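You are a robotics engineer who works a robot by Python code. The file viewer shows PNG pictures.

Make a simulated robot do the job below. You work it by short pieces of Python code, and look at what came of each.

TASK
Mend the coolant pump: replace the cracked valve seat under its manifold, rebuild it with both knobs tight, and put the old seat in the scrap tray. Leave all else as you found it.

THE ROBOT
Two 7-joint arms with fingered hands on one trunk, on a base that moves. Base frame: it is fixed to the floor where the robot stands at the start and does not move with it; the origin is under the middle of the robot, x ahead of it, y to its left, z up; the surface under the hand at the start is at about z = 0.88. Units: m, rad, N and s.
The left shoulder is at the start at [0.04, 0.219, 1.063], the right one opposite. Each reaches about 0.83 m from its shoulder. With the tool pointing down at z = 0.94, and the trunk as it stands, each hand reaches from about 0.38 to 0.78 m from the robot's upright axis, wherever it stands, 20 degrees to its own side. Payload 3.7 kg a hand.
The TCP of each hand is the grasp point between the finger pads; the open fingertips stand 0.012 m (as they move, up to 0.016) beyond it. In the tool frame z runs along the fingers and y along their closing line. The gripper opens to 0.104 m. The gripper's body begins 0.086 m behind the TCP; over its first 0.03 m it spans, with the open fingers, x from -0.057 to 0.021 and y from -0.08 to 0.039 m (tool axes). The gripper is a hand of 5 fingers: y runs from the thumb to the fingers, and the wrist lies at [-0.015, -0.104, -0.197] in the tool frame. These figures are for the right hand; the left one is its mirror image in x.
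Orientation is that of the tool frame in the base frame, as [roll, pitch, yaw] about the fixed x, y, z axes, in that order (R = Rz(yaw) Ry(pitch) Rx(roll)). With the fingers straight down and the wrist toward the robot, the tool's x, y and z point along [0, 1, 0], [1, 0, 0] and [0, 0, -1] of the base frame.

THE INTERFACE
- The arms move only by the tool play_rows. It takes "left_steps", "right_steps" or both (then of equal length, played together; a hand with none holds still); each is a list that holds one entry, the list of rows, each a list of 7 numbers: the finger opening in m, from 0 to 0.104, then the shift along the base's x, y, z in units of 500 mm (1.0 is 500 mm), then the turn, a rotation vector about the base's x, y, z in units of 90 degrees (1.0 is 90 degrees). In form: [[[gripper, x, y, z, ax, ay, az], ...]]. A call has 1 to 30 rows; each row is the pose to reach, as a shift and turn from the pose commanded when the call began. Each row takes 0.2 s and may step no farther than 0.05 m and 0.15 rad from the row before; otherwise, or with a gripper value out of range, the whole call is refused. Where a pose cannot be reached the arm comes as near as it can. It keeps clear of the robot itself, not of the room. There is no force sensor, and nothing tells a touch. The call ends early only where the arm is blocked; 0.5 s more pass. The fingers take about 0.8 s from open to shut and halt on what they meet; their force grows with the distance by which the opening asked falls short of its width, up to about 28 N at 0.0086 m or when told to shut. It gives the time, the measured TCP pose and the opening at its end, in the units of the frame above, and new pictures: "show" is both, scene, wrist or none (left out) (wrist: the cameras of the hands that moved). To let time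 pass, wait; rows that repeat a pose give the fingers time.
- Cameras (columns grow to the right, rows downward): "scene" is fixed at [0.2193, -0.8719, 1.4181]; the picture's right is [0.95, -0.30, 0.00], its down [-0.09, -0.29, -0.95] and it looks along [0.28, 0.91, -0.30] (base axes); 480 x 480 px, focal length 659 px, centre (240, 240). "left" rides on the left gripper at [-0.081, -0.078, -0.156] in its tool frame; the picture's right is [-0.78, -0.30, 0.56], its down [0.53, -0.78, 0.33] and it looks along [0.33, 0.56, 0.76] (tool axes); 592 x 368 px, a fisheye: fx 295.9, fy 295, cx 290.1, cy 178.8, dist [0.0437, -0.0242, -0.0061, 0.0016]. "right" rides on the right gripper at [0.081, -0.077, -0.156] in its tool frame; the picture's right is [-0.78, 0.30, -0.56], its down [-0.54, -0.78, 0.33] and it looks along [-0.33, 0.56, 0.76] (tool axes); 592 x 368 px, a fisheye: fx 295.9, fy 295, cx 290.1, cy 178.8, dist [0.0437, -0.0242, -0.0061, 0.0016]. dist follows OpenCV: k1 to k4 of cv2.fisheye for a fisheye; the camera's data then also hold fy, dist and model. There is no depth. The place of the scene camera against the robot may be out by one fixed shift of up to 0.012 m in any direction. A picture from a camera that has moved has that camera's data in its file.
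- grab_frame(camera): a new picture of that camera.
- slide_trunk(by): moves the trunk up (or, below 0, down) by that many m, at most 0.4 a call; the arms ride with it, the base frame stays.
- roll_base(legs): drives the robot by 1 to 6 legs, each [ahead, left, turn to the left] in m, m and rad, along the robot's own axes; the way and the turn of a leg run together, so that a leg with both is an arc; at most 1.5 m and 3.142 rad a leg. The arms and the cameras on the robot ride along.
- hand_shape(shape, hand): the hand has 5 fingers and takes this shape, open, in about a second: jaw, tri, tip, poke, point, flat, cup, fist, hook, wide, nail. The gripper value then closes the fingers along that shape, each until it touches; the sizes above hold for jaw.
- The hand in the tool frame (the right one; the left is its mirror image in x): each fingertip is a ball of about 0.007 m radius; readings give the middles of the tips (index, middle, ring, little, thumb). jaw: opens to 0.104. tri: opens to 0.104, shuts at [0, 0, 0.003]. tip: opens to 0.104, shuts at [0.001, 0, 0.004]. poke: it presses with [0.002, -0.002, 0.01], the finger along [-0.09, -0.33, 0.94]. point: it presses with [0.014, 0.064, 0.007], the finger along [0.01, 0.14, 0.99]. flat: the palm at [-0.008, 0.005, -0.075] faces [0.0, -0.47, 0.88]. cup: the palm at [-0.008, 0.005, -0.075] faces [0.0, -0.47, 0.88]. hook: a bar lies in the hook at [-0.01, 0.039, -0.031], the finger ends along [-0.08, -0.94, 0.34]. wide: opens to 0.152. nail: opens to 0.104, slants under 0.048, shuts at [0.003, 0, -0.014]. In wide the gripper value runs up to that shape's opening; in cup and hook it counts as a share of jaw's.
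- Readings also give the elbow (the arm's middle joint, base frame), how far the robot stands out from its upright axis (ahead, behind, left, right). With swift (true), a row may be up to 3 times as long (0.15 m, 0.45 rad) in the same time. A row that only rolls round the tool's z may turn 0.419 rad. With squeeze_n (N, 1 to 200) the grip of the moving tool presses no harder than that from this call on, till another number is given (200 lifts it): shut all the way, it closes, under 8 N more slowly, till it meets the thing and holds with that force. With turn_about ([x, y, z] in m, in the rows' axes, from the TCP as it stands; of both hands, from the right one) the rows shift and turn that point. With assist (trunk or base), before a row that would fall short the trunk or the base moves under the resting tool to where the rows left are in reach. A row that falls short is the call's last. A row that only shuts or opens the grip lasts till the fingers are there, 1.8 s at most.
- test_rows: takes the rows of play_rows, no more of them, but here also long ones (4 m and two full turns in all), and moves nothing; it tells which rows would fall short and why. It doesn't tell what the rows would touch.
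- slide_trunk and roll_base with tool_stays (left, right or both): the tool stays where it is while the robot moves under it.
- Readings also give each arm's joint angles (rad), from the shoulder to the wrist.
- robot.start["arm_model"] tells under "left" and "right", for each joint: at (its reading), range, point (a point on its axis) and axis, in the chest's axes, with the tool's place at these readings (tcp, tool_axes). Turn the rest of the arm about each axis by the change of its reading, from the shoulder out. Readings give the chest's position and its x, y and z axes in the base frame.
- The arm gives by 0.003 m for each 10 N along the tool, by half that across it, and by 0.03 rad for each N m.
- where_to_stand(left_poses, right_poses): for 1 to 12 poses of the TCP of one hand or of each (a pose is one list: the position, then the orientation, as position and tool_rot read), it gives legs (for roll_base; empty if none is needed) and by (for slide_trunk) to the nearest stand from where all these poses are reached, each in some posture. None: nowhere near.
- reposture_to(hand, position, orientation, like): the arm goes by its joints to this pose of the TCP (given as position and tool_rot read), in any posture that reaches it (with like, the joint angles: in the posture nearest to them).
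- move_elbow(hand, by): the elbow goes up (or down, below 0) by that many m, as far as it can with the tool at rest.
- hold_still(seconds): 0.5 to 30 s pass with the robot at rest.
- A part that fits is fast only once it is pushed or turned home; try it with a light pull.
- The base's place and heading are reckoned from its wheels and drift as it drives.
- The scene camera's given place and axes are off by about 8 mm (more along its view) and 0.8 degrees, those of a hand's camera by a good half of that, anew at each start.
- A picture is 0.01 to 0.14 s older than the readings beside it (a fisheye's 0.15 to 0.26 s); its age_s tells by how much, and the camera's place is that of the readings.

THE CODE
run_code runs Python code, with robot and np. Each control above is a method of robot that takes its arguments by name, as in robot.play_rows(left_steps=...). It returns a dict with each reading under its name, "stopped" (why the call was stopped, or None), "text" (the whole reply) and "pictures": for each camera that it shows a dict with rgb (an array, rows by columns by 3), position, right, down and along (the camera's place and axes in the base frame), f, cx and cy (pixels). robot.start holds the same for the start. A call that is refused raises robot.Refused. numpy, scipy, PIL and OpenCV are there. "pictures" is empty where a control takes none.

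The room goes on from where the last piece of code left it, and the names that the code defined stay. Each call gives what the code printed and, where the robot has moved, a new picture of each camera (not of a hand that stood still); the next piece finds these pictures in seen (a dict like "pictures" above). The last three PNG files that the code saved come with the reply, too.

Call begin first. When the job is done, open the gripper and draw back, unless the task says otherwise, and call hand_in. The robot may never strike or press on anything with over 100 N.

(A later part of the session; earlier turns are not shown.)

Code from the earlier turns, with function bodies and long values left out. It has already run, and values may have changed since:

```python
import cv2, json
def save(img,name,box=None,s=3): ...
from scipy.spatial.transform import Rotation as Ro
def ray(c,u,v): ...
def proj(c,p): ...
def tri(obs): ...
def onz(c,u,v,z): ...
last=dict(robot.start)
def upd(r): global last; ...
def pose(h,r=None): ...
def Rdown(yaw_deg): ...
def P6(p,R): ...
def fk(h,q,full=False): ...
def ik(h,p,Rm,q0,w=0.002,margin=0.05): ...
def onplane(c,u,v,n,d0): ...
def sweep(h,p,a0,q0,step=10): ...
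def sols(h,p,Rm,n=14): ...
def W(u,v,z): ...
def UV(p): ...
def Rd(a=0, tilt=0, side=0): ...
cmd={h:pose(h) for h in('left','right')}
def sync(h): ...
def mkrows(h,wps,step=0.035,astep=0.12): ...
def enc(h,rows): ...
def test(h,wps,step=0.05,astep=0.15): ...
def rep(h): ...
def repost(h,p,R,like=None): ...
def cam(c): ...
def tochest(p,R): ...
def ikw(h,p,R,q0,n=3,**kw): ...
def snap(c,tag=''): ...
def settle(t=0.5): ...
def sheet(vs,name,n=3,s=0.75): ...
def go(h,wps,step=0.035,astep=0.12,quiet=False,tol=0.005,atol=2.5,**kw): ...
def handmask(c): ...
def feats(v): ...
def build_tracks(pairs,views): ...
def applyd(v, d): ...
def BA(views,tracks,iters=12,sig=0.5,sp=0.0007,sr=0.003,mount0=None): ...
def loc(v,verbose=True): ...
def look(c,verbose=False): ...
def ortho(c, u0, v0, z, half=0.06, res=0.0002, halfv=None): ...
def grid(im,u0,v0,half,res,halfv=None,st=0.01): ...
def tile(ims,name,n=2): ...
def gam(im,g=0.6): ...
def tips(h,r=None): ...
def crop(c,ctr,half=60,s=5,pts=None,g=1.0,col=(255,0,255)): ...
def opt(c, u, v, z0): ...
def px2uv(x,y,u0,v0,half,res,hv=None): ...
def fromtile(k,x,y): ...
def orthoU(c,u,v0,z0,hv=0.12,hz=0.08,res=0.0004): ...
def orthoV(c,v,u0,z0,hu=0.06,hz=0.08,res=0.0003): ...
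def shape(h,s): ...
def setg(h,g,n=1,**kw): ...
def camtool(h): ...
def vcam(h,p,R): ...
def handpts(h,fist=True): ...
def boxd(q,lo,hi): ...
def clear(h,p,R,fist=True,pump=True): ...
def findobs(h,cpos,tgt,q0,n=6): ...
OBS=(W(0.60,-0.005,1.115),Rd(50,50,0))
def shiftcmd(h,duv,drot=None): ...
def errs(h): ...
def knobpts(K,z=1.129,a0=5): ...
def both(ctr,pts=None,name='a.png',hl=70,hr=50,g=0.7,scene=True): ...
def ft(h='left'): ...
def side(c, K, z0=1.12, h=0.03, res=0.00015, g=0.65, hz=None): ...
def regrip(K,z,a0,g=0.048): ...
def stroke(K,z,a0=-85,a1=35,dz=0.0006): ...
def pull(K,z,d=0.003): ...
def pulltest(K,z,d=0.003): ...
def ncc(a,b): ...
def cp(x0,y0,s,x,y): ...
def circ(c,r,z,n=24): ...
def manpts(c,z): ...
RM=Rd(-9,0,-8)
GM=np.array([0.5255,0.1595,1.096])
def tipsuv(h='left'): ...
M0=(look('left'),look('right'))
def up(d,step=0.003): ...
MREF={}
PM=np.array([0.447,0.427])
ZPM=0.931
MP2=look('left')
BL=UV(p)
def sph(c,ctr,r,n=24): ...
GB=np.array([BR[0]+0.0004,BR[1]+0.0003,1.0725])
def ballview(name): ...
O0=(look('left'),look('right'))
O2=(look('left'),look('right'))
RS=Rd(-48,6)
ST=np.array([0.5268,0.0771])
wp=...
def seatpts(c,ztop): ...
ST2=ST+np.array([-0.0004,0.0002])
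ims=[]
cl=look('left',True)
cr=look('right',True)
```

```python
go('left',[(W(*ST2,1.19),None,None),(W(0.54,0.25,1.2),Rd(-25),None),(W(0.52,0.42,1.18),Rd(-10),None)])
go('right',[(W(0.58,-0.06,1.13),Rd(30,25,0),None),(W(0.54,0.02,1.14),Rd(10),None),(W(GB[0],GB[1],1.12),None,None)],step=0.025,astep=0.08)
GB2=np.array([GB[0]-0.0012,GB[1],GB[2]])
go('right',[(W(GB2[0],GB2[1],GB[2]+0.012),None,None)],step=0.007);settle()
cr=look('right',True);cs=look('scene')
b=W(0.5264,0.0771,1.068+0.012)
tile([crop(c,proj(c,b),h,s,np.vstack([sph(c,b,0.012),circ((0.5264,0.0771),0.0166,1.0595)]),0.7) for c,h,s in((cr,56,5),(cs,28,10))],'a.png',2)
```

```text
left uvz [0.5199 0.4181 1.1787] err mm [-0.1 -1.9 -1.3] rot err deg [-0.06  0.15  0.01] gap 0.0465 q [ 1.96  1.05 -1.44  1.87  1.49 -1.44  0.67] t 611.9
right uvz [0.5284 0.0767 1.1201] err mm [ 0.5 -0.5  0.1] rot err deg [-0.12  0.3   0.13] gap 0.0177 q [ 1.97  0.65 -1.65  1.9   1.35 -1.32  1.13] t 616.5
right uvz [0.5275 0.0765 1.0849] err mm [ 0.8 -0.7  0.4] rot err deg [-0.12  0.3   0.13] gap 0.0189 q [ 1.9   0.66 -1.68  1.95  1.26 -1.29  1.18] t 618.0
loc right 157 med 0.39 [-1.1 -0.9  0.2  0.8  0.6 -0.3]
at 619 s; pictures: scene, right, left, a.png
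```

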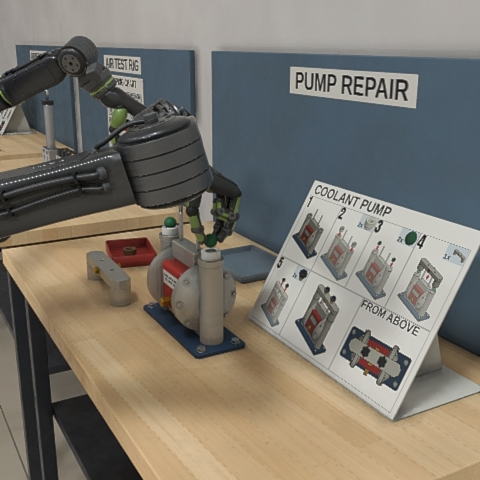

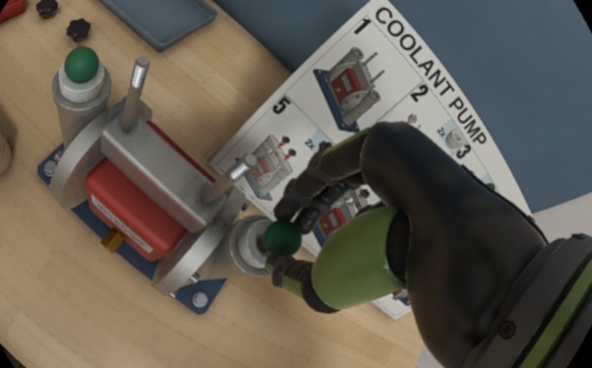

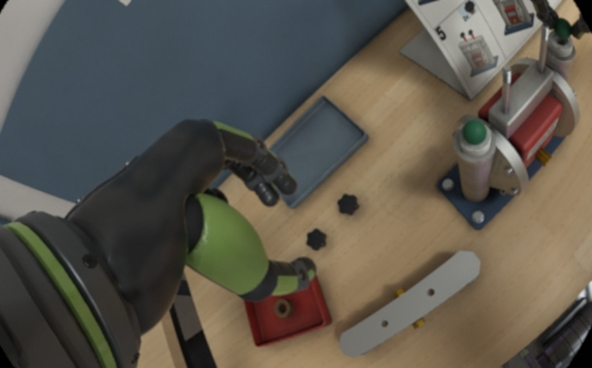

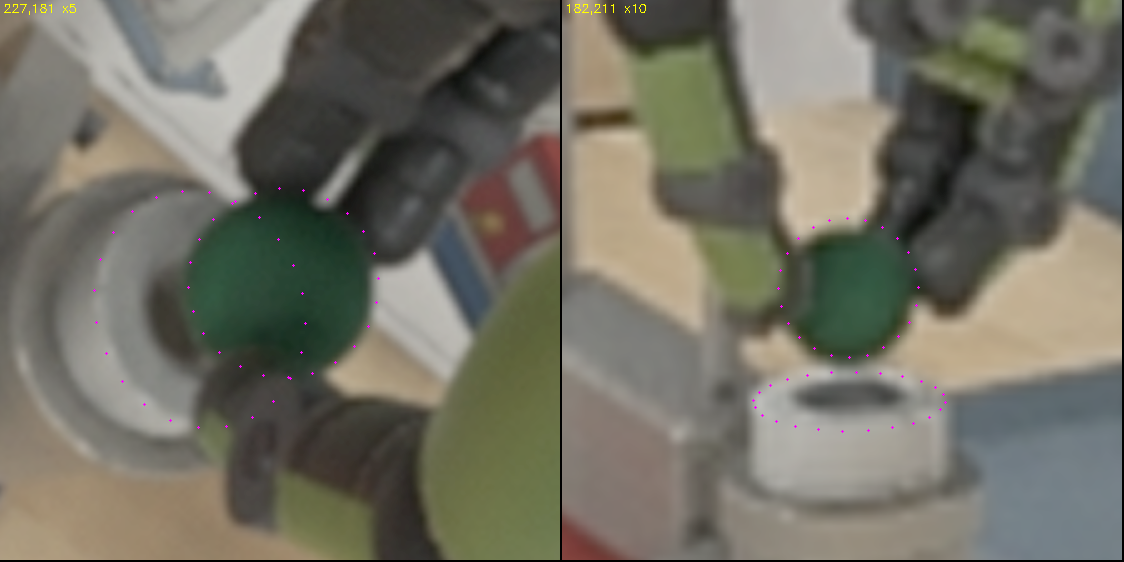

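```python
go('right',[(W(GB2[0]+0.0003,GB2[1],GB[2]+0.0003),None,None)],step=0.003);settle()
for g in (0.018,0.024,0.03,0.04): setg('right',g,1)
settle();go('right',[(W(GB2[0],GB2[1],1.12),None,None)],step=0.008);settle(1)
cr=look('right',True);cs=look('scene')
b=W(0.5264,0.0771,1.068)
tile([crop(c,proj(c,b),h,s,np.vstack([sph(c,b,0.012)]),0.7) for c,h,s in((cr,56,5),(cs,28,10))],'a.png',2)
```

```text
right uvz [0.5268 0.0779 1.0736] err mm [-0.2  0.6  0.8] rot err deg [-0.12  0.3   0.13] gap 0.0187 q [ 1.88  0.66 -1.69  1.96  1.23 -1.28  1.2 ] t 619.6
right uvz [0.527  0.0778 1.1212] err mm [0.3 0.6 1.2] rot err deg [-0.07  0.19  0.13] gap 0.0391 q [ 1.96  0.65 -1.64  1.9   1.35 -1.33  1.13] t 625.5
loc right 142 med 0.35 [-0.3 -0.7 -0.3  0.2 -0.6  0.6]
at 626 s; pictures: scene, right, a.png
```

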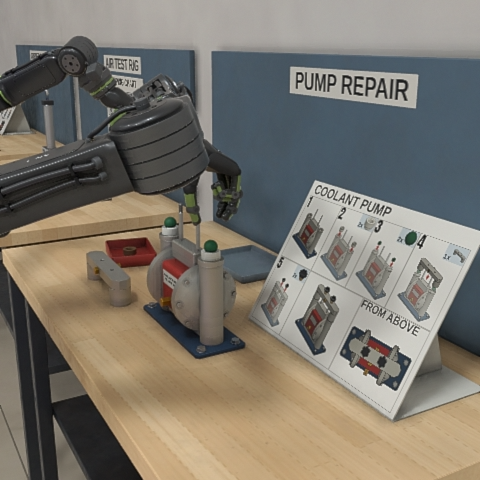

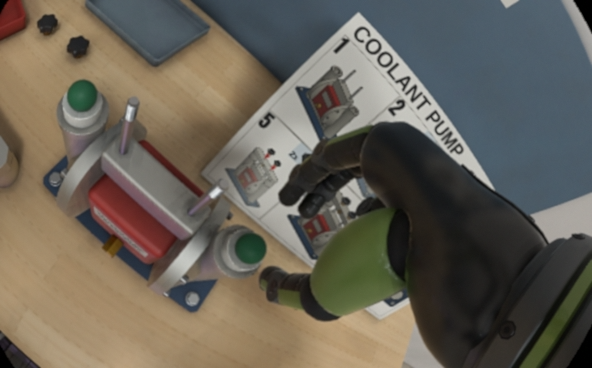

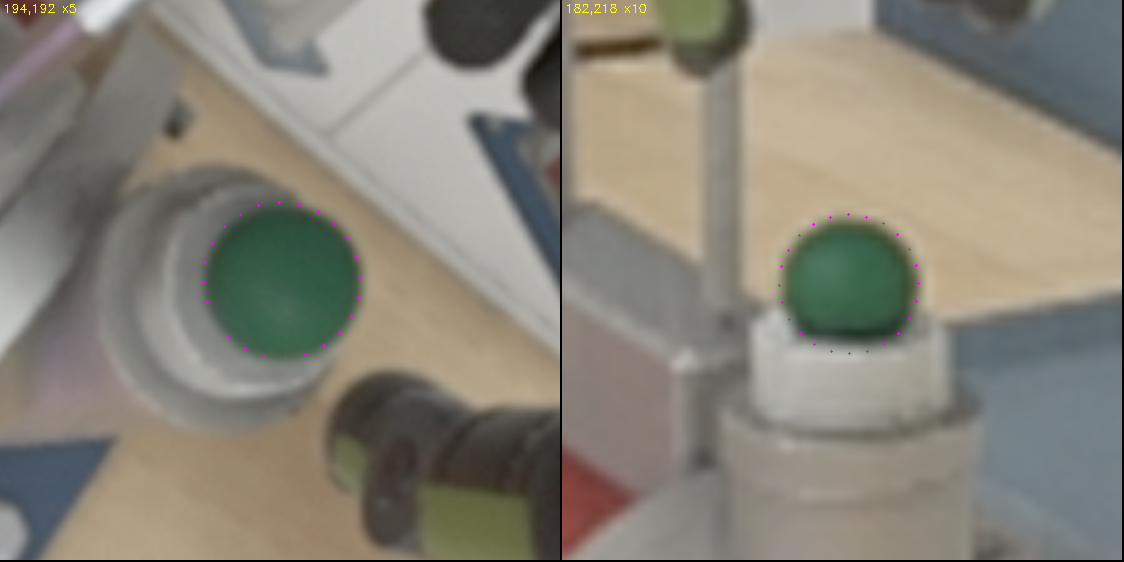

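```python
go('right',[(W(0.54,-0.03,1.16),Rd(10),None)])
shape('right','fist')
go('right',[(W(0.56,-0.06,1.17),Rd(35,35,0),None),(OBS[0],OBS[1],None)])
shape('left','jaw');setg('left',0.08,2,squeeze_n=200)
go('left',[(W(0.47,0.43,1.10),RM,None),(W(*PM,0.98),None,None)]);settle();A=look('left')
go('left',[(W(*PM,ZPM),None,None)],step=0.01);settle();B=look('left')
def blend(a,b,ctr,h,s): return cv2.addWeighted(crop(a,ctr,h,s,None,0.8),0.5,crop(b,ctr,h,s,None,0.8),0.5,0)
def rb(a,b,ctr,h,s):
    ga=cv2.cvtColor(crop(a,ctr,h,s,None,0.8),cv2.COLOR_RGB2GRAY);gb=cv2.cvtColor(crop(b,ctr,h,s,None,0.8),cv2.COLOR_RGB2GRAY)
    return np.dstack([ga,gb,gb])
tile([rb(B,MP2,(310,220),140,3),rb(B,M0[0],(310,220),140,3)],'a.png')
```

```text
right uvz [ 0.5406 -0.0305  1.159 ] err mm [ 0.6 -0.5 -1. ] rot err deg [-0.12  0.3   0.13] gap 0.0391 q [ 2.    0.9  -1.6   1.84  1.46 -1.34  0.8 ] t 628.3
right uvz [ 0.6021 -0.0053  1.1142] err mm [ 2.1 -0.3 -0.8] rot err deg [-0.13  0.01  0.18] gap 0.0959 q [ 1.09  1.09 -1.04  1.75  2.38 -0.34 -1.  ] t 632.8
left uvz [0.4479 0.4271 0.9786] err mm [ 0.9  0.1 -1.4] rot err deg [ 0.15 -0.03  0.17] gap 0.078 q [ 1.51  1.4  -1.59  2.27  1.11 -0.97  0.9 ] t 637.9
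left uvz [0.4463 0.4282 0.9317] err mm [-0.7  1.2  0.7] rot err deg [0.2  0.1  0.21] gap 0.078 q [ 1.44  1.38 -1.71  2.24  0.94 -0.85  0.98] t 639.8
at 640 s; pictures: scene, right, left, a.png
```

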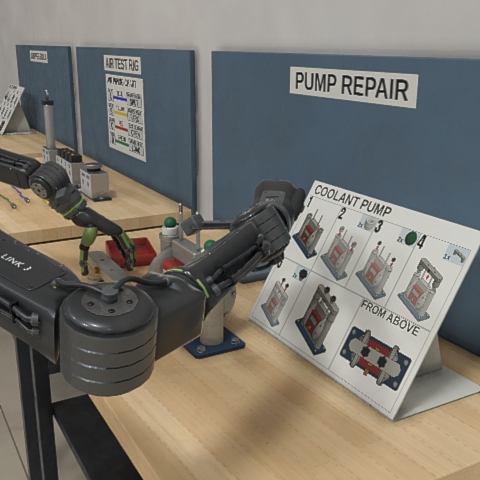

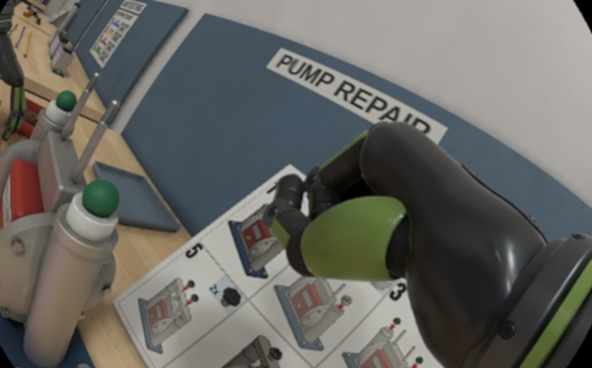

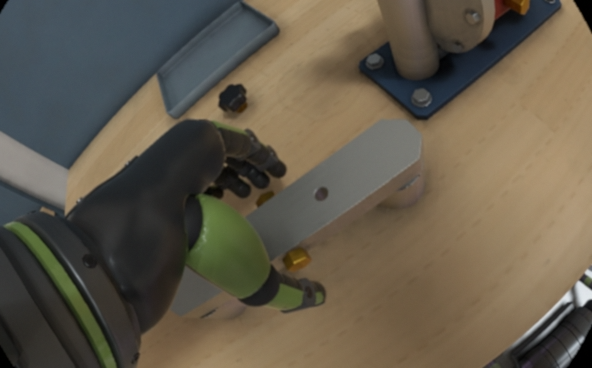

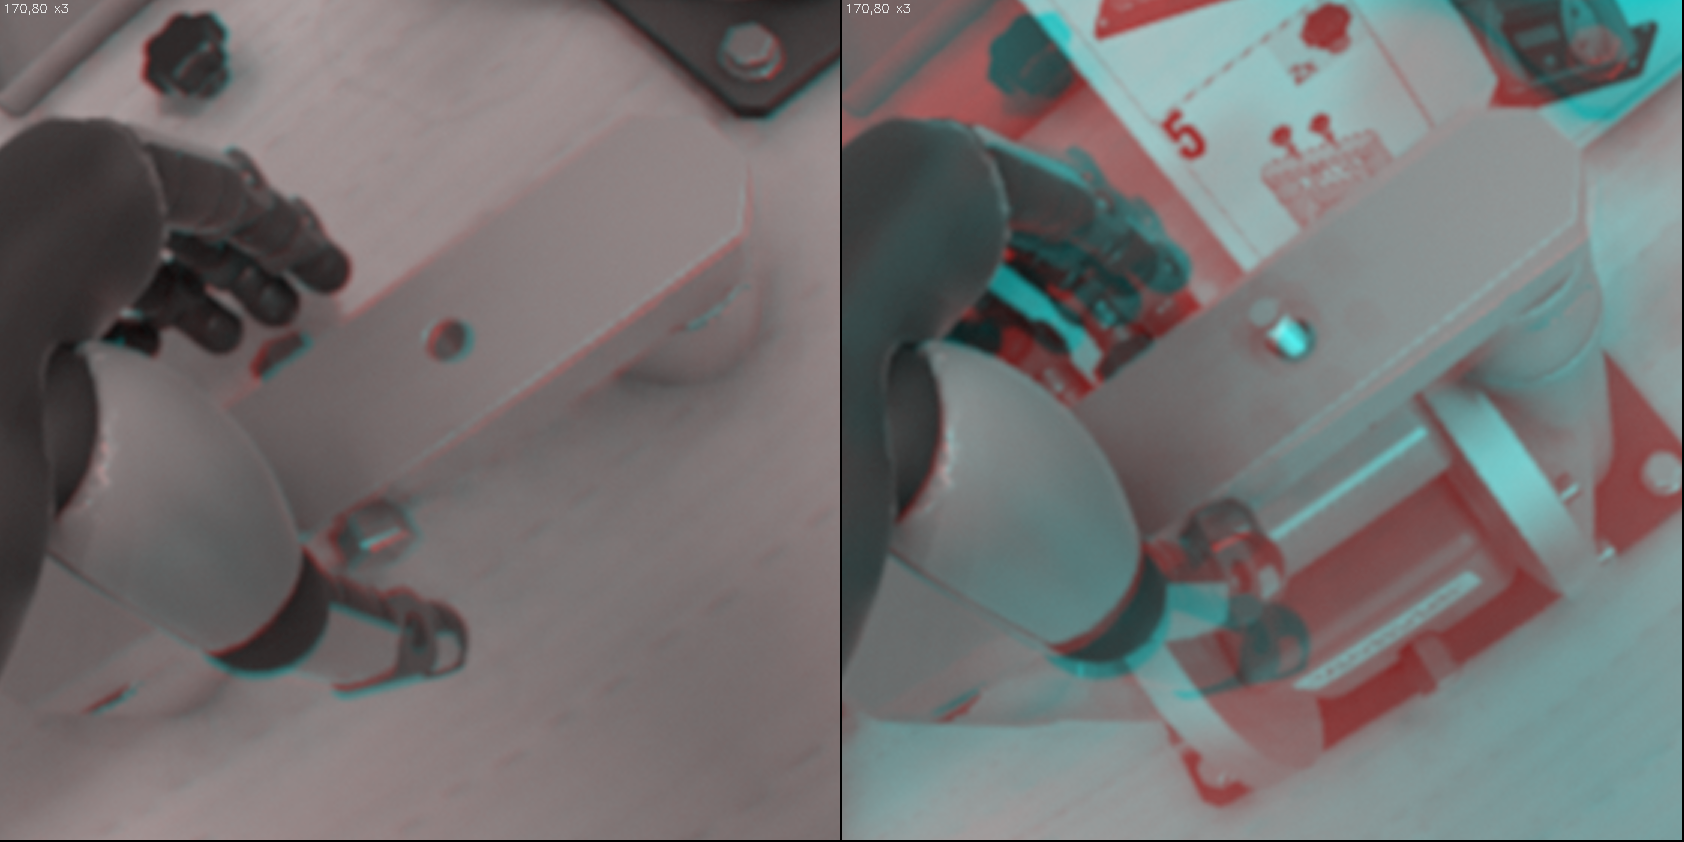

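```python
PM2=PM+np.array([0,-0.0007])
go('left',[(W(*PM2,ZPM-0.0005),None,None)]*2)
print(setg('left',0.0,3,squeeze_n=8),tipsuv())
print(setg('left',0.0,3,squeeze_n=200),tipsuv(),(np.array(last['left_fingertips'])*1000).round(1).tolist());rep('left')
go('left',[(W(*PM2,ZPM+0.012),None,None)],step=0.003);go('left',[(W(*PM2,ZPM+0.04),None,None)],step=0.01);settle();C=look('left')
tile([rb(C,MREF[0.06][0],(310,220),140,3),crop(C,(310,220),140,3,None,0.8)],'a.png')
```

```text
left uvz [0.4464 0.4276 0.9311] err mm [-0.6  1.3  0.6] rot err deg [ 0.21 -0.03  0.17] gap 0.078 q [ 1.44  1.38 -1.71  2.25  0.94 -0.85  0.99] t 640.9
0.0492 [[0.4731, 0.4179, 0.9276], [0.4825, 0.4326, 0.9261], [0.4769, 0.4508, 0.928], [0.4818, 0.4666, 0.9366], [0.4131, 0.4329, 0.928]]
0.0425 [[0.4734, 0.4181, 0.9278], [0.4828, 0.4328, 0.9263], [0.4751, 0.4508, 0.9269], [0.479, 0.4685, 0.9377], [0.4156, 0.4317, 0.9282]] [[-5.2, 28.3, 4.1], [10.8, 35.4, 3.4], [27.2, 25.1, 0.5], [43.6, 26.3, -12.7], [-0.7, -30.8, 3.0]]
left uvz [0.4462 0.4281 0.9311] err mm [-0.8  1.8  0.6] rot err deg [ 0.09 -0.03  0.28] gap 0.0425 q [ 1.44  1.38 -1.71  2.25  0.94 -0.85  0.99] t 643.7
left uvz [0.4468 0.4268 0.9432] err mm [-0.2  0.5  0.2] rot err deg [0.15 0.04 0.21] gap 0.0418 q [ 1.46  1.39 -1.69  2.26  0.98 -0.88  0.96] t 645.0
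left uvz [0.4471 0.4265 0.9703] err mm [ 0.1  0.2 -0.7] rot err deg [0.15 0.04 0.21] gap 0.0418 q [ 1.52  1.4  -1.64  2.27  1.08 -0.94  0.92] t 646.1
at 647 s; pictures: scene, left, a.png
```

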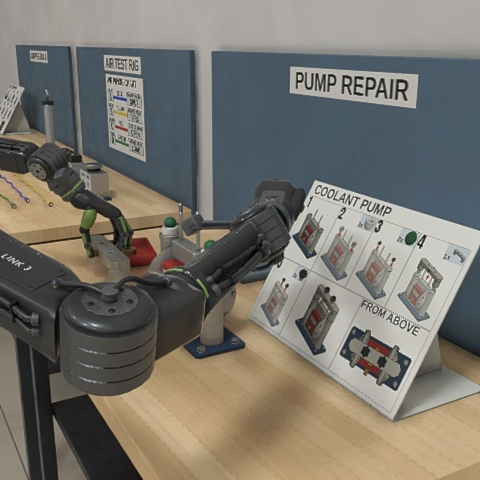

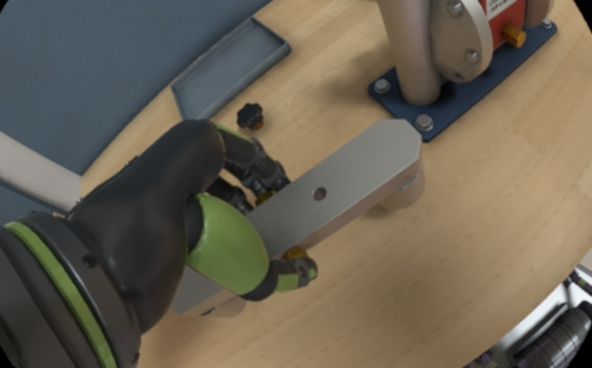

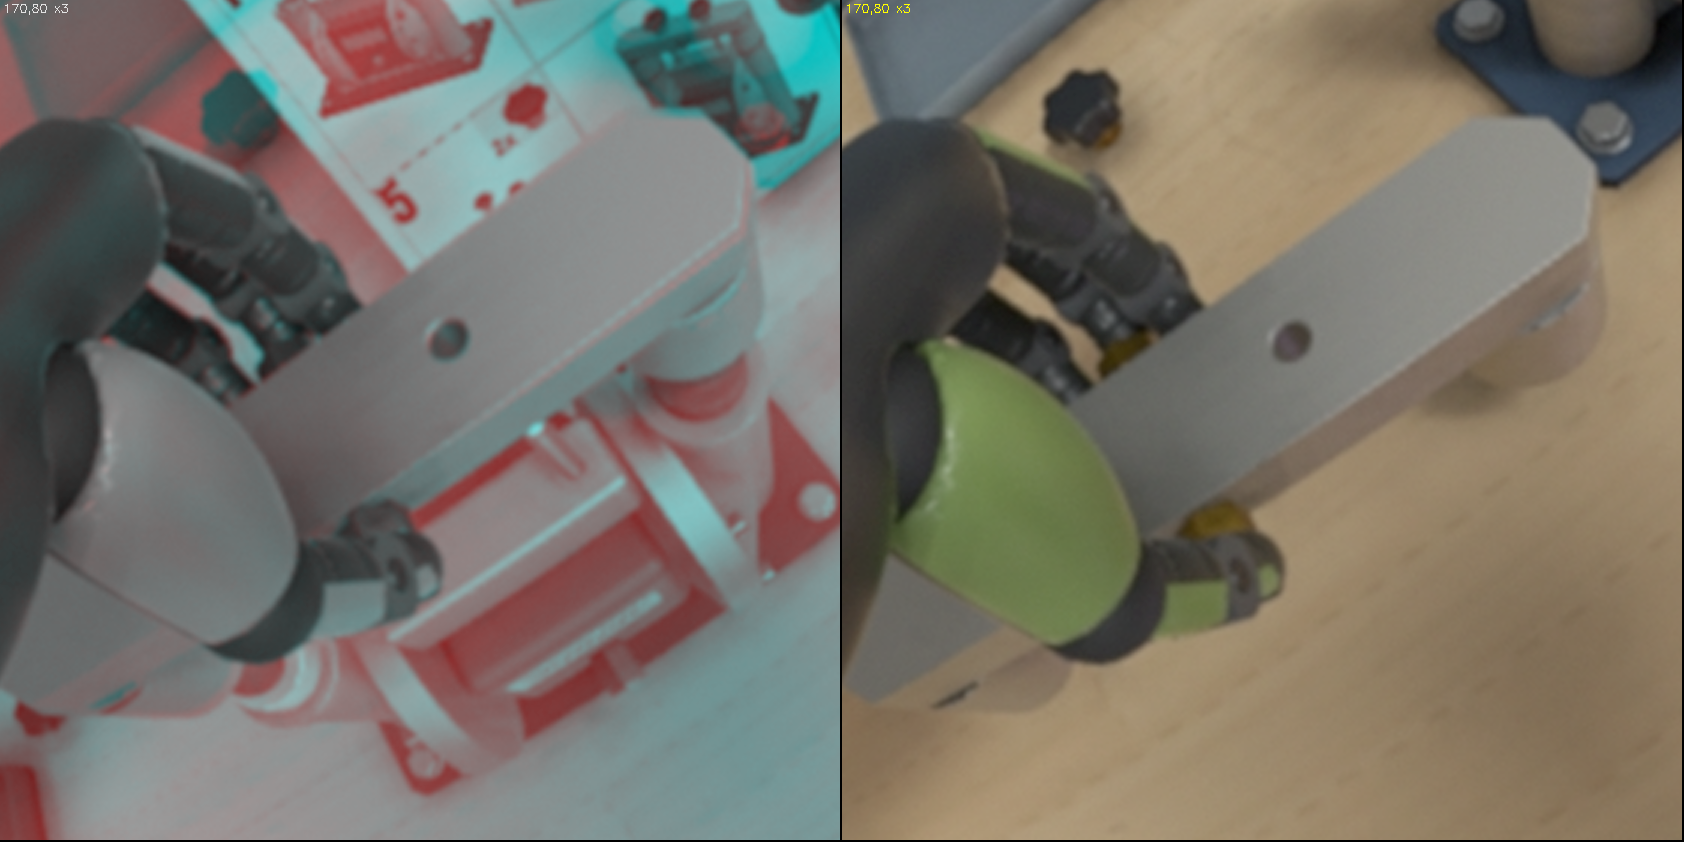

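```python
go('left',[(W(*PM2,GM[2]+0.105),None,None),(W(GM[0],GM[1],GM[2]+0.105),None,None)],step=0.025)
up(0.06,0.008);settle()
def cmpM(d,name='a.png'):
    cl,cr,cs=look('left'),look('right'),look('scene');a=MREF[d]
    # warp the reference right view by background (rotation only)
    tile([rb(cl,a[0],(330,220),125,3),rb(cr,a[1],(125,125),125,3),rb(cs,a[2],(190,215),47,8)],name,3)
    return cl,cr,cs
cl,cr,cs=cmpM(0.06)
```

```text
left uvz [0.5256 0.1595 1.2009] err mm [ 0.1  0.  -0.1] rot err deg [ 0.21 -0.08  0.06] gap 0.0414 q [ 1.99  0.4  -1.45  1.67  1.44 -1.44  1.22] t 651.5
left uvz [0.5244 0.1577 1.1555] err mm [-1.1 -1.8 -0.5] rot err deg [ 0.21 -0.08  0.06] gap 0.0414 q [ 1.93  0.42 -1.5   1.76  1.36 -1.38  1.29] t 653.7
at 654 s; pictures: scene, left
```

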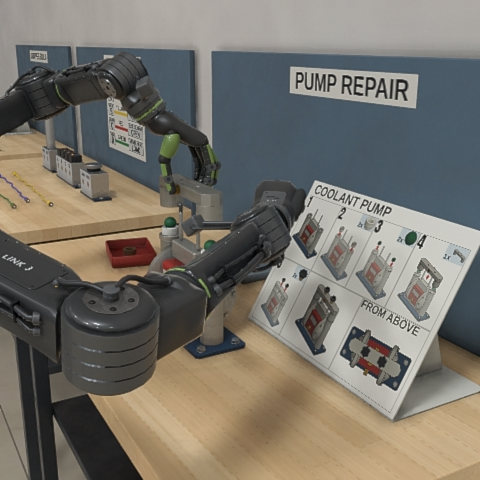

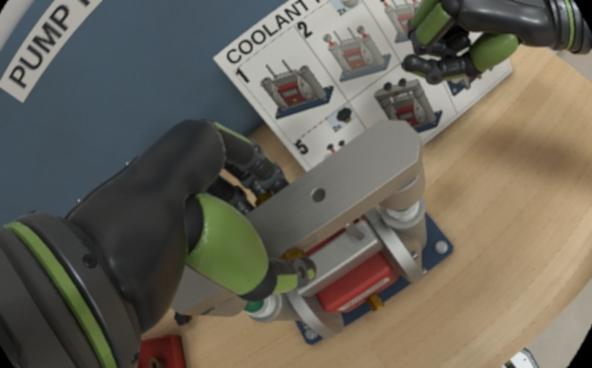

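```python
a=MREF[0.06]
tile([rb(cl,a[0],(330,220),125,3),rb(cr,a[1],(125,125),125,3),rb(cs,a[2],(190,215),47,8)],'m1.png',3)
tile([crop(cr,(125,125),125,3,manpts((0.526,0.165),1.163),0.8),crop(a[1],(125,125),125,3,manpts((0.526,0.165),1.163),0.8)],'m2.png',2)
print((np.array(last['left_fingertips'])*1000).round(1).tolist())
```

```text
[[-4.7, 26.9, 4.1], [12.1, 35.2, 3.8], [27.3, 23.8, 0.0], [43.6, 26.3, -12.7], [-0.4, -31.2, 3.5]]
at 654 s; pictures: m2.png
```

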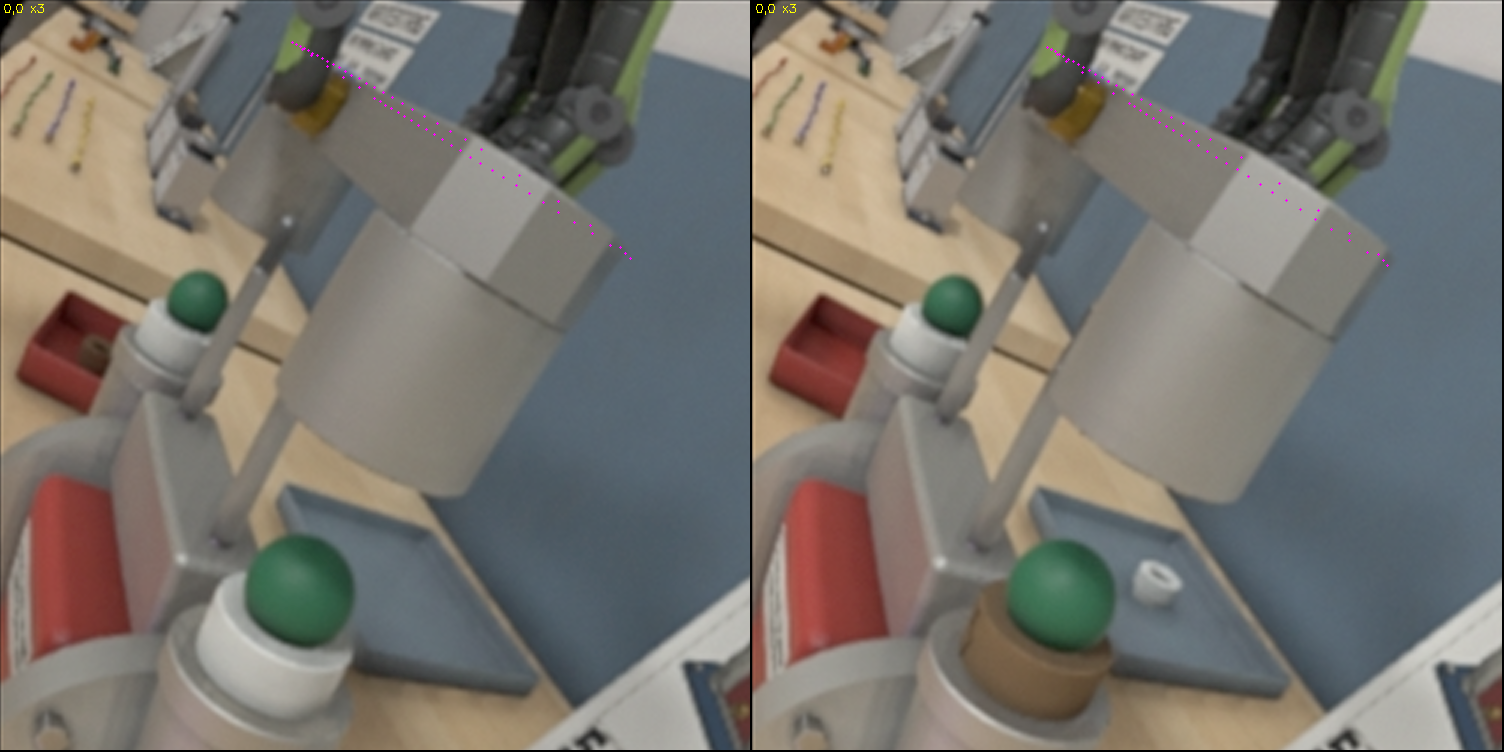

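```python
def mtop(c,z): 
    im=grid(gam(ortho(c,0.526,0.165,z,0.035,0.0002,0.125),0.8),0.526,0.165,0.035,0.0002,0.125)
    for q in list(manpts((0.526,0.165),z))+list(circ((0.5266,0.1284),0.0045,z,12))+list(circ((0.5256,0.2006),0.0045,z,12)):
        q=UV(q);cv2.circle(im,(int(round((0.29-q[1])/0.0002)),int(round((0.561-q[0])/0.0002))),1,(255,0,255),-1)
    return im
tile([mtop(cl,1.163),mtop(a[0],1.163),mtop(M0[0],1.104)],'m1.png',1)
tile([side(cr,ST,1.115,0.035,0.00015,hz=0.06),side(a[1],ST,1.115,0.035,0.00015,hz=0.06)],'m2.png',2)
tile([side(cr,BL[:2],1.115,0.035,0.00015,hz=0.06),side(a[1],BL[:2],1.115,0.035,0.00015,hz=0.06)],'m3.png',2)
```

```text
at 654 s; pictures: m1.png, m2.png, m3.png
```

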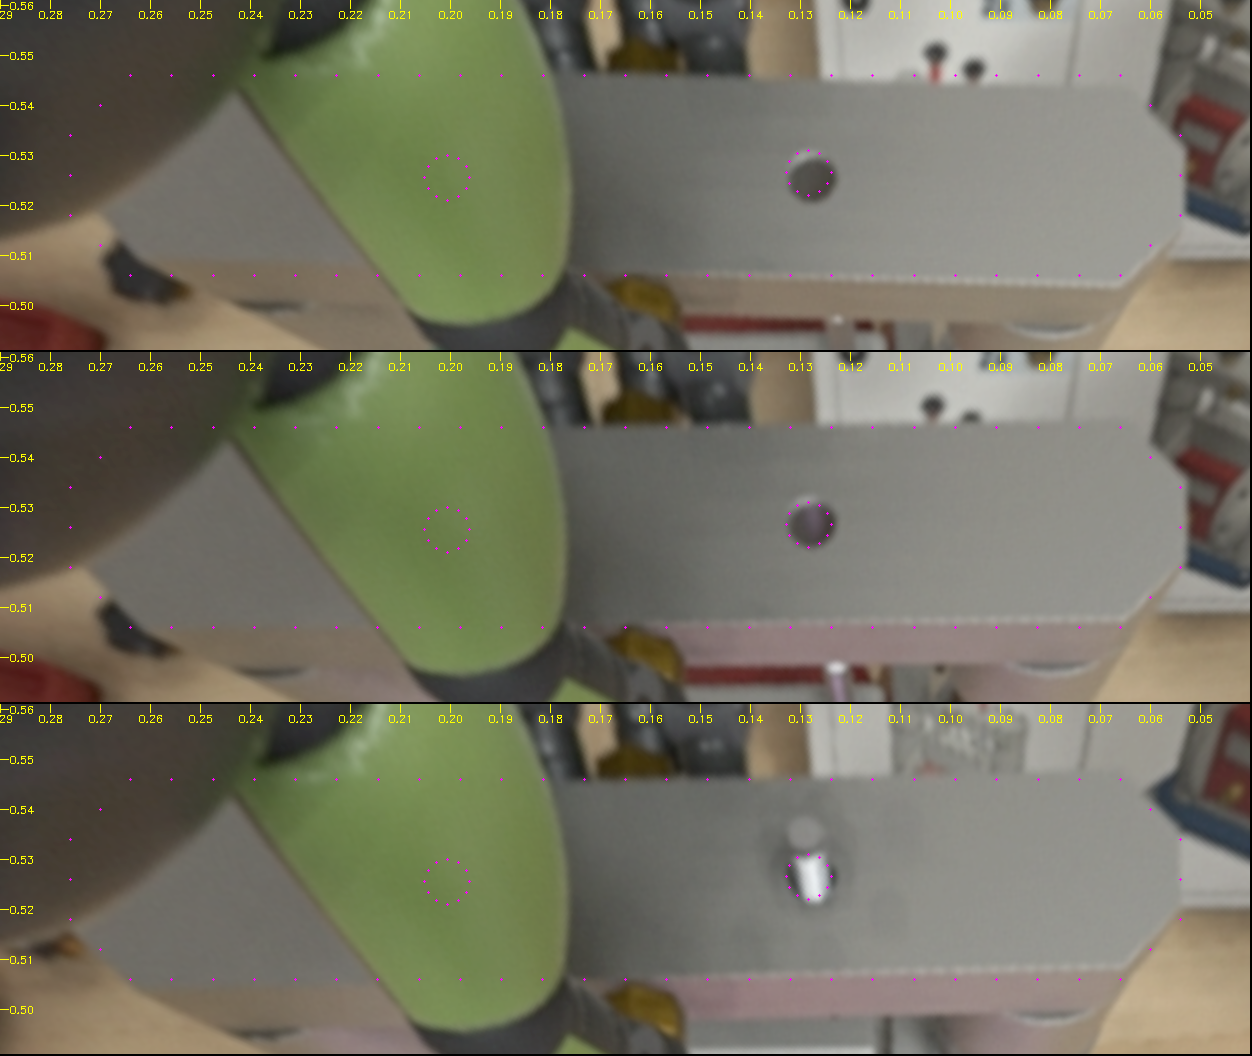

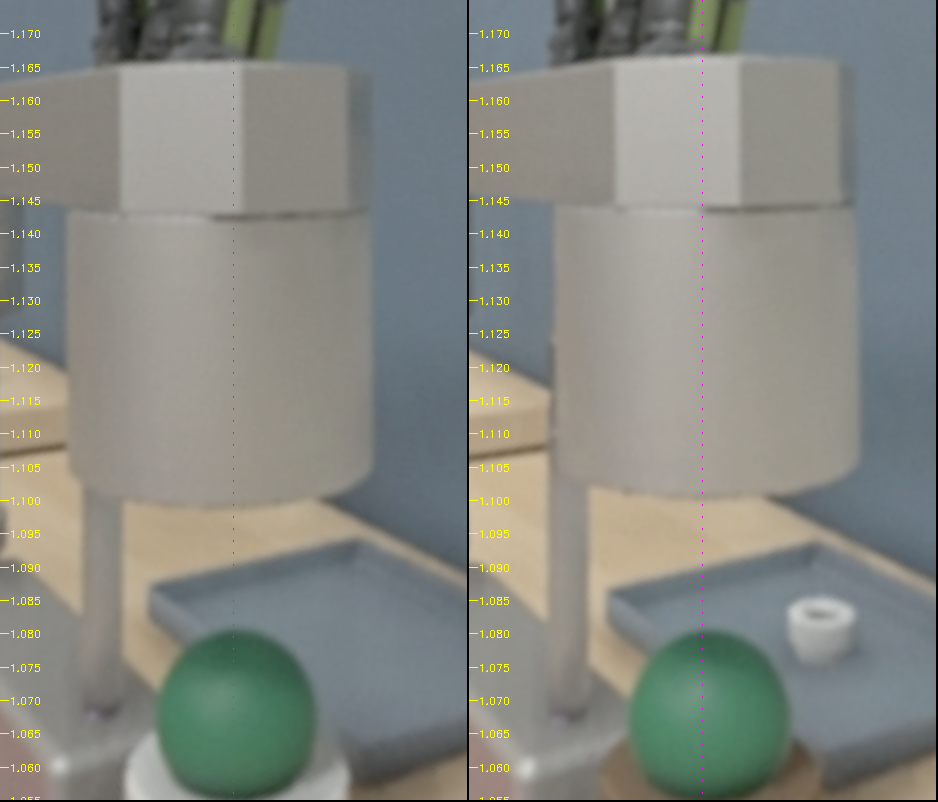

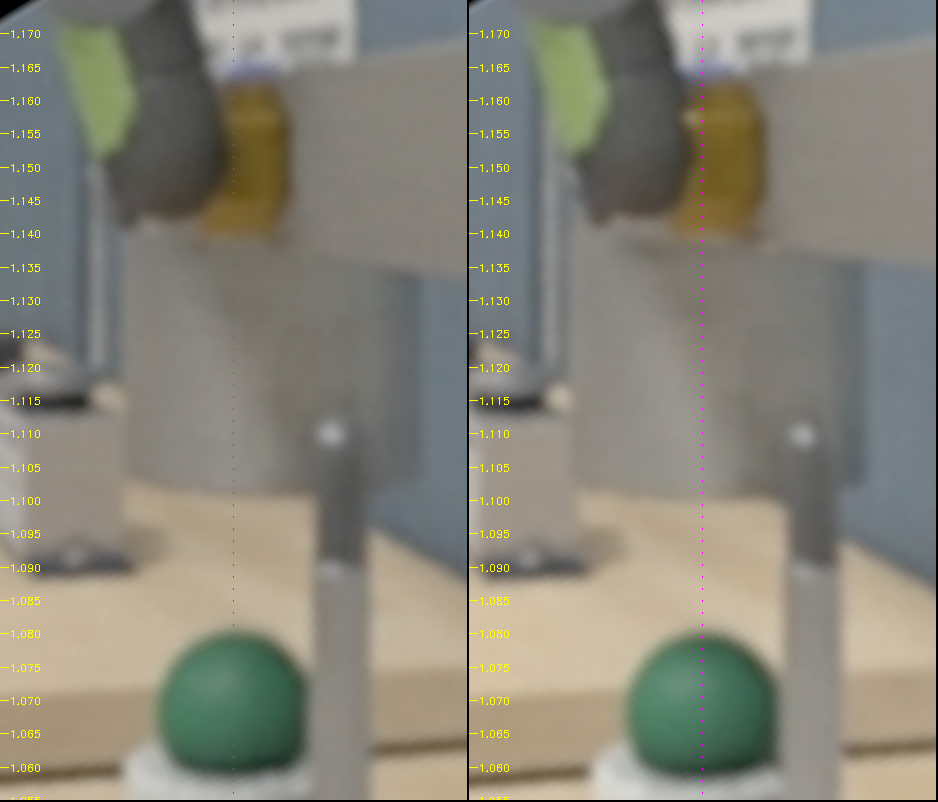

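```python
def rotabout(p,R,ctr,rv):
    Q=Ro.from_rotvec(rv);return ctr+Q.apply(p-ctr),Q*R
p,R=cmd['left'];p,R=rotabout(p,R,W(0.526,0.165,1.15),np.radians([0,0,2.6]));p=p+W(-0.0007,0.0003,0)
GM2=UV(p);RM2=R
def dn(d,step=0.003): return go('left',[(W(GM2[0],GM2[1],GM[2]+d),RM2,None)]*2,step=step,tol=0.007)
dn(0.06);dn(0.043);settle()
def chk(d):
    cl,cr=look('left'),look('right')
    tile([mtop(cl,1.103+d)],'m1.png',1)
    tile([side(cr,ST,1.10,0.04,0.00015,hz=0.06),side(cr,BL[:2],1.10,0.04,0.00015,hz=0.06)],'m2.png',2)
    return cl,cr
cl,cr=chk(0.043)
```

```text
left uvz [0.5249 0.1592 1.1548] err mm [-0.1 -0.6 -1.2] rot err deg [ 0.   -0.32 -0.1 ] gap 0.0413 q [ 1.94  0.42 -1.51  1.77  1.35 -1.4   1.34] t 655.1
left uvz [0.5229 0.1594 1.1395] err mm [-2.1 -0.4  0.5] rot err deg [ 0.   -0.32 -0.1 ] gap 0.0413 q [ 1.91  0.42 -1.52  1.8   1.32 -1.38  1.36] t 656.5
at 657 s; pictures: scene, left, m1.png, m2.png
```

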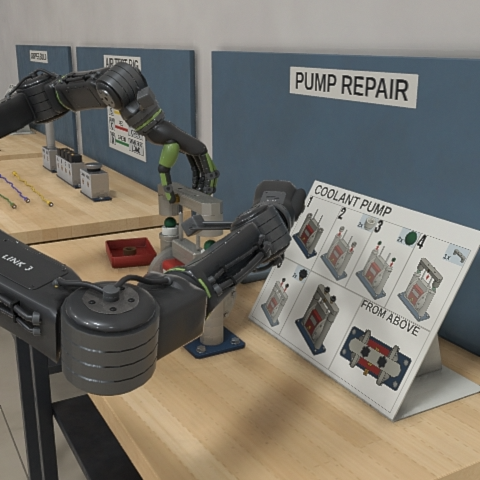

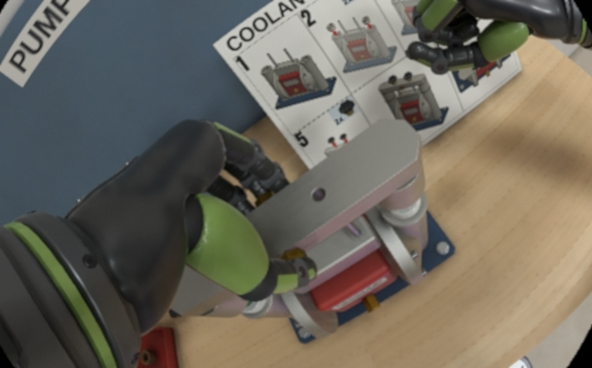

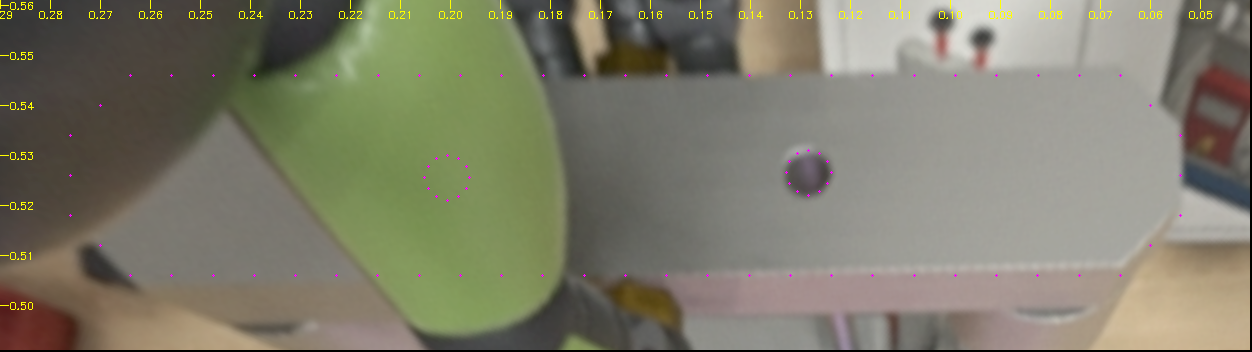

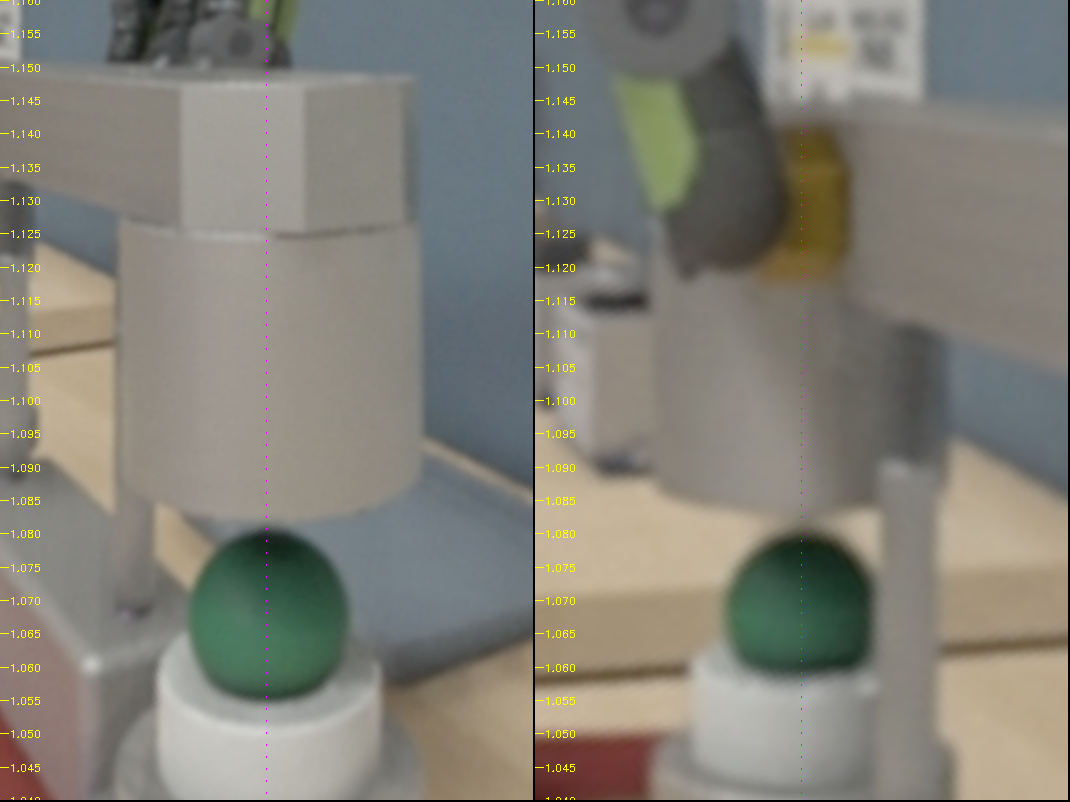

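```python
for d in (0.036,0.032,0.028,0.022):
    ok=dn(d,0.002)
    if not ok or errs('left')[2]>2.0: break
settle();cl,cr=chk(d)
```

```text
left uvz [0.5257 0.1601 1.1316] err mm [ 0.7  0.4 -0.4] rot err deg [-0.11 -0.33 -0.22] gap 0.041 q [ 1.9   0.43 -1.53  1.8   1.3  -1.37  1.37] t 658.3
left uvz [0.5236 0.1589 1.1285] err mm [-1.4 -0.9  0.5] rot err deg [-0.11 -0.33 -0.22] gap 0.041 q [ 1.89  0.43 -1.53  1.81  1.29 -1.37  1.38] t 659.0
left uvz [0.524  0.1608 1.1243] err mm [-1.   1.   0.3] rot err deg [-0.12 -0.21 -0.23] gap 0.041 q [ 1.88  0.43 -1.54  1.82  1.28 -1.36  1.38] t 659.9
left uvz [0.5241 0.1598 1.1181] err mm [-0.9  0.1  0.1] rot err deg [-0.12 -0.21 -0.23] gap 0.041 q [ 1.88  0.43 -1.56  1.83  1.28 -1.35  1.39] t 660.7
at 661 s; pictures: scene, left, m1.png, m2.png
```

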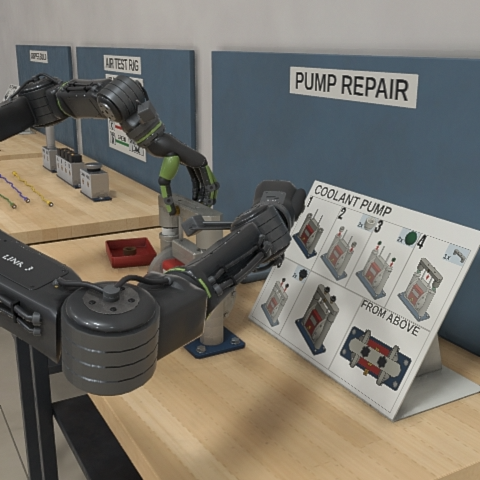

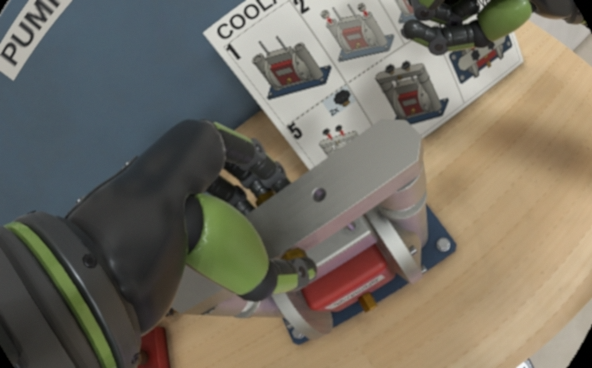

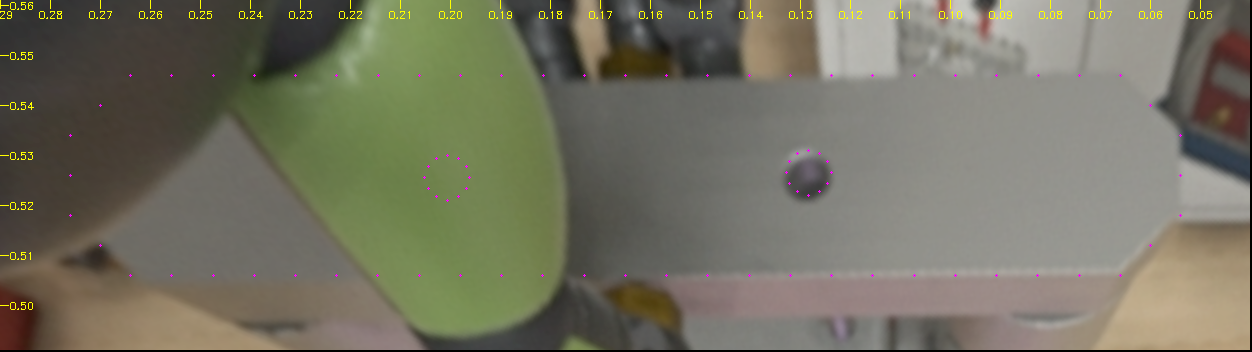

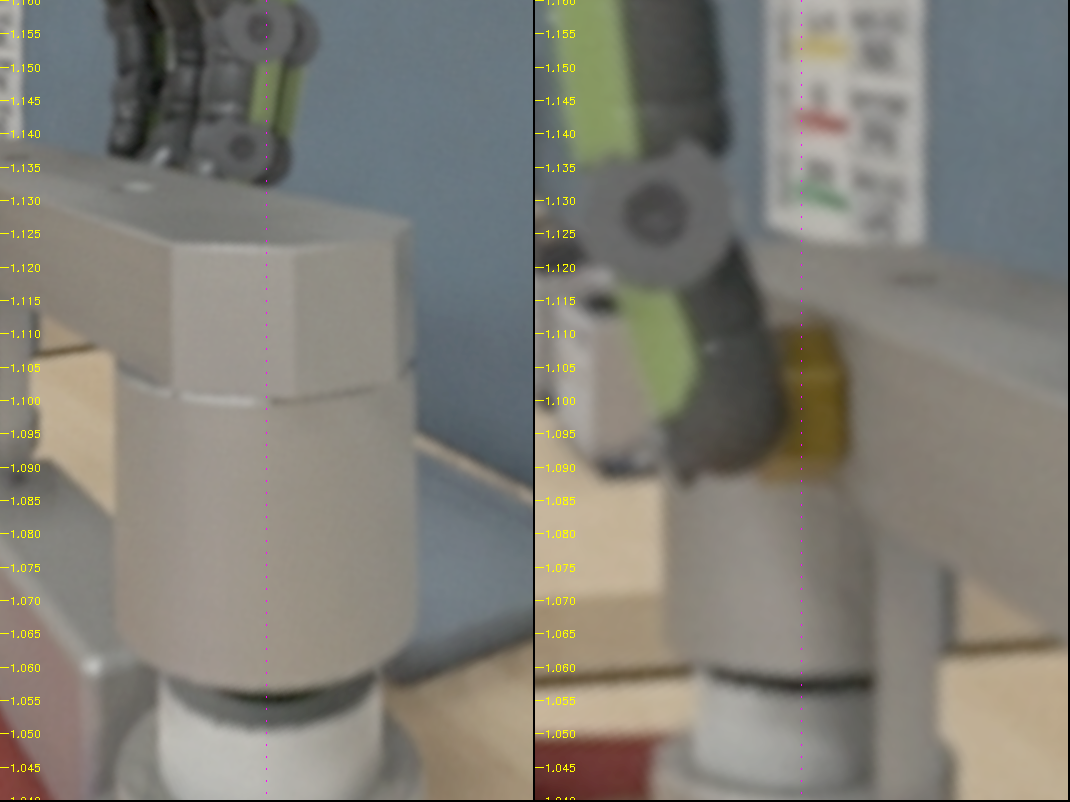

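```python
p,R=cmd['left'];p,RM2=rotabout(p,R,W(0.526,0.165,1.15),np.radians([0,0,0.5]));GM2=UV(p)
for d in (0.016,0.012,0.008,0.004,0.001,-0.001):
    ok=dn(d,0.002)
    if not ok or errs('left')[2]>2.0: break
settle();cl,cr=chk(max(d,0.001))
```

```text
left uvz [0.5235 0.1597 1.1116] err mm [-1.6 -0.1 -0.4] rot err deg [ 0.05 -0.2  -0.28] gap 0.041 q [ 1.87  0.44 -1.56  1.83  1.26 -1.35  1.4 ] t 662.4
left uvz [0.525  0.16   1.1079] err mm [-0.1  0.2 -0.1] rot err deg [-0.01 -0.15 -0.11] gap 0.041 q [ 1.87  0.43 -1.57  1.84  1.26 -1.34  1.41] t 663.1
left uvz [0.5235 0.1607 1.1068] err mm [-1.6  0.9  2.8] rot err deg [-0.11 -0.27 -0.09] gap 0.041 q [ 1.86  0.44 -1.57  1.84  1.25 -1.34  1.42] t 664.0
at 665 s; pictures: scene, left, m1.png, m2.png
```

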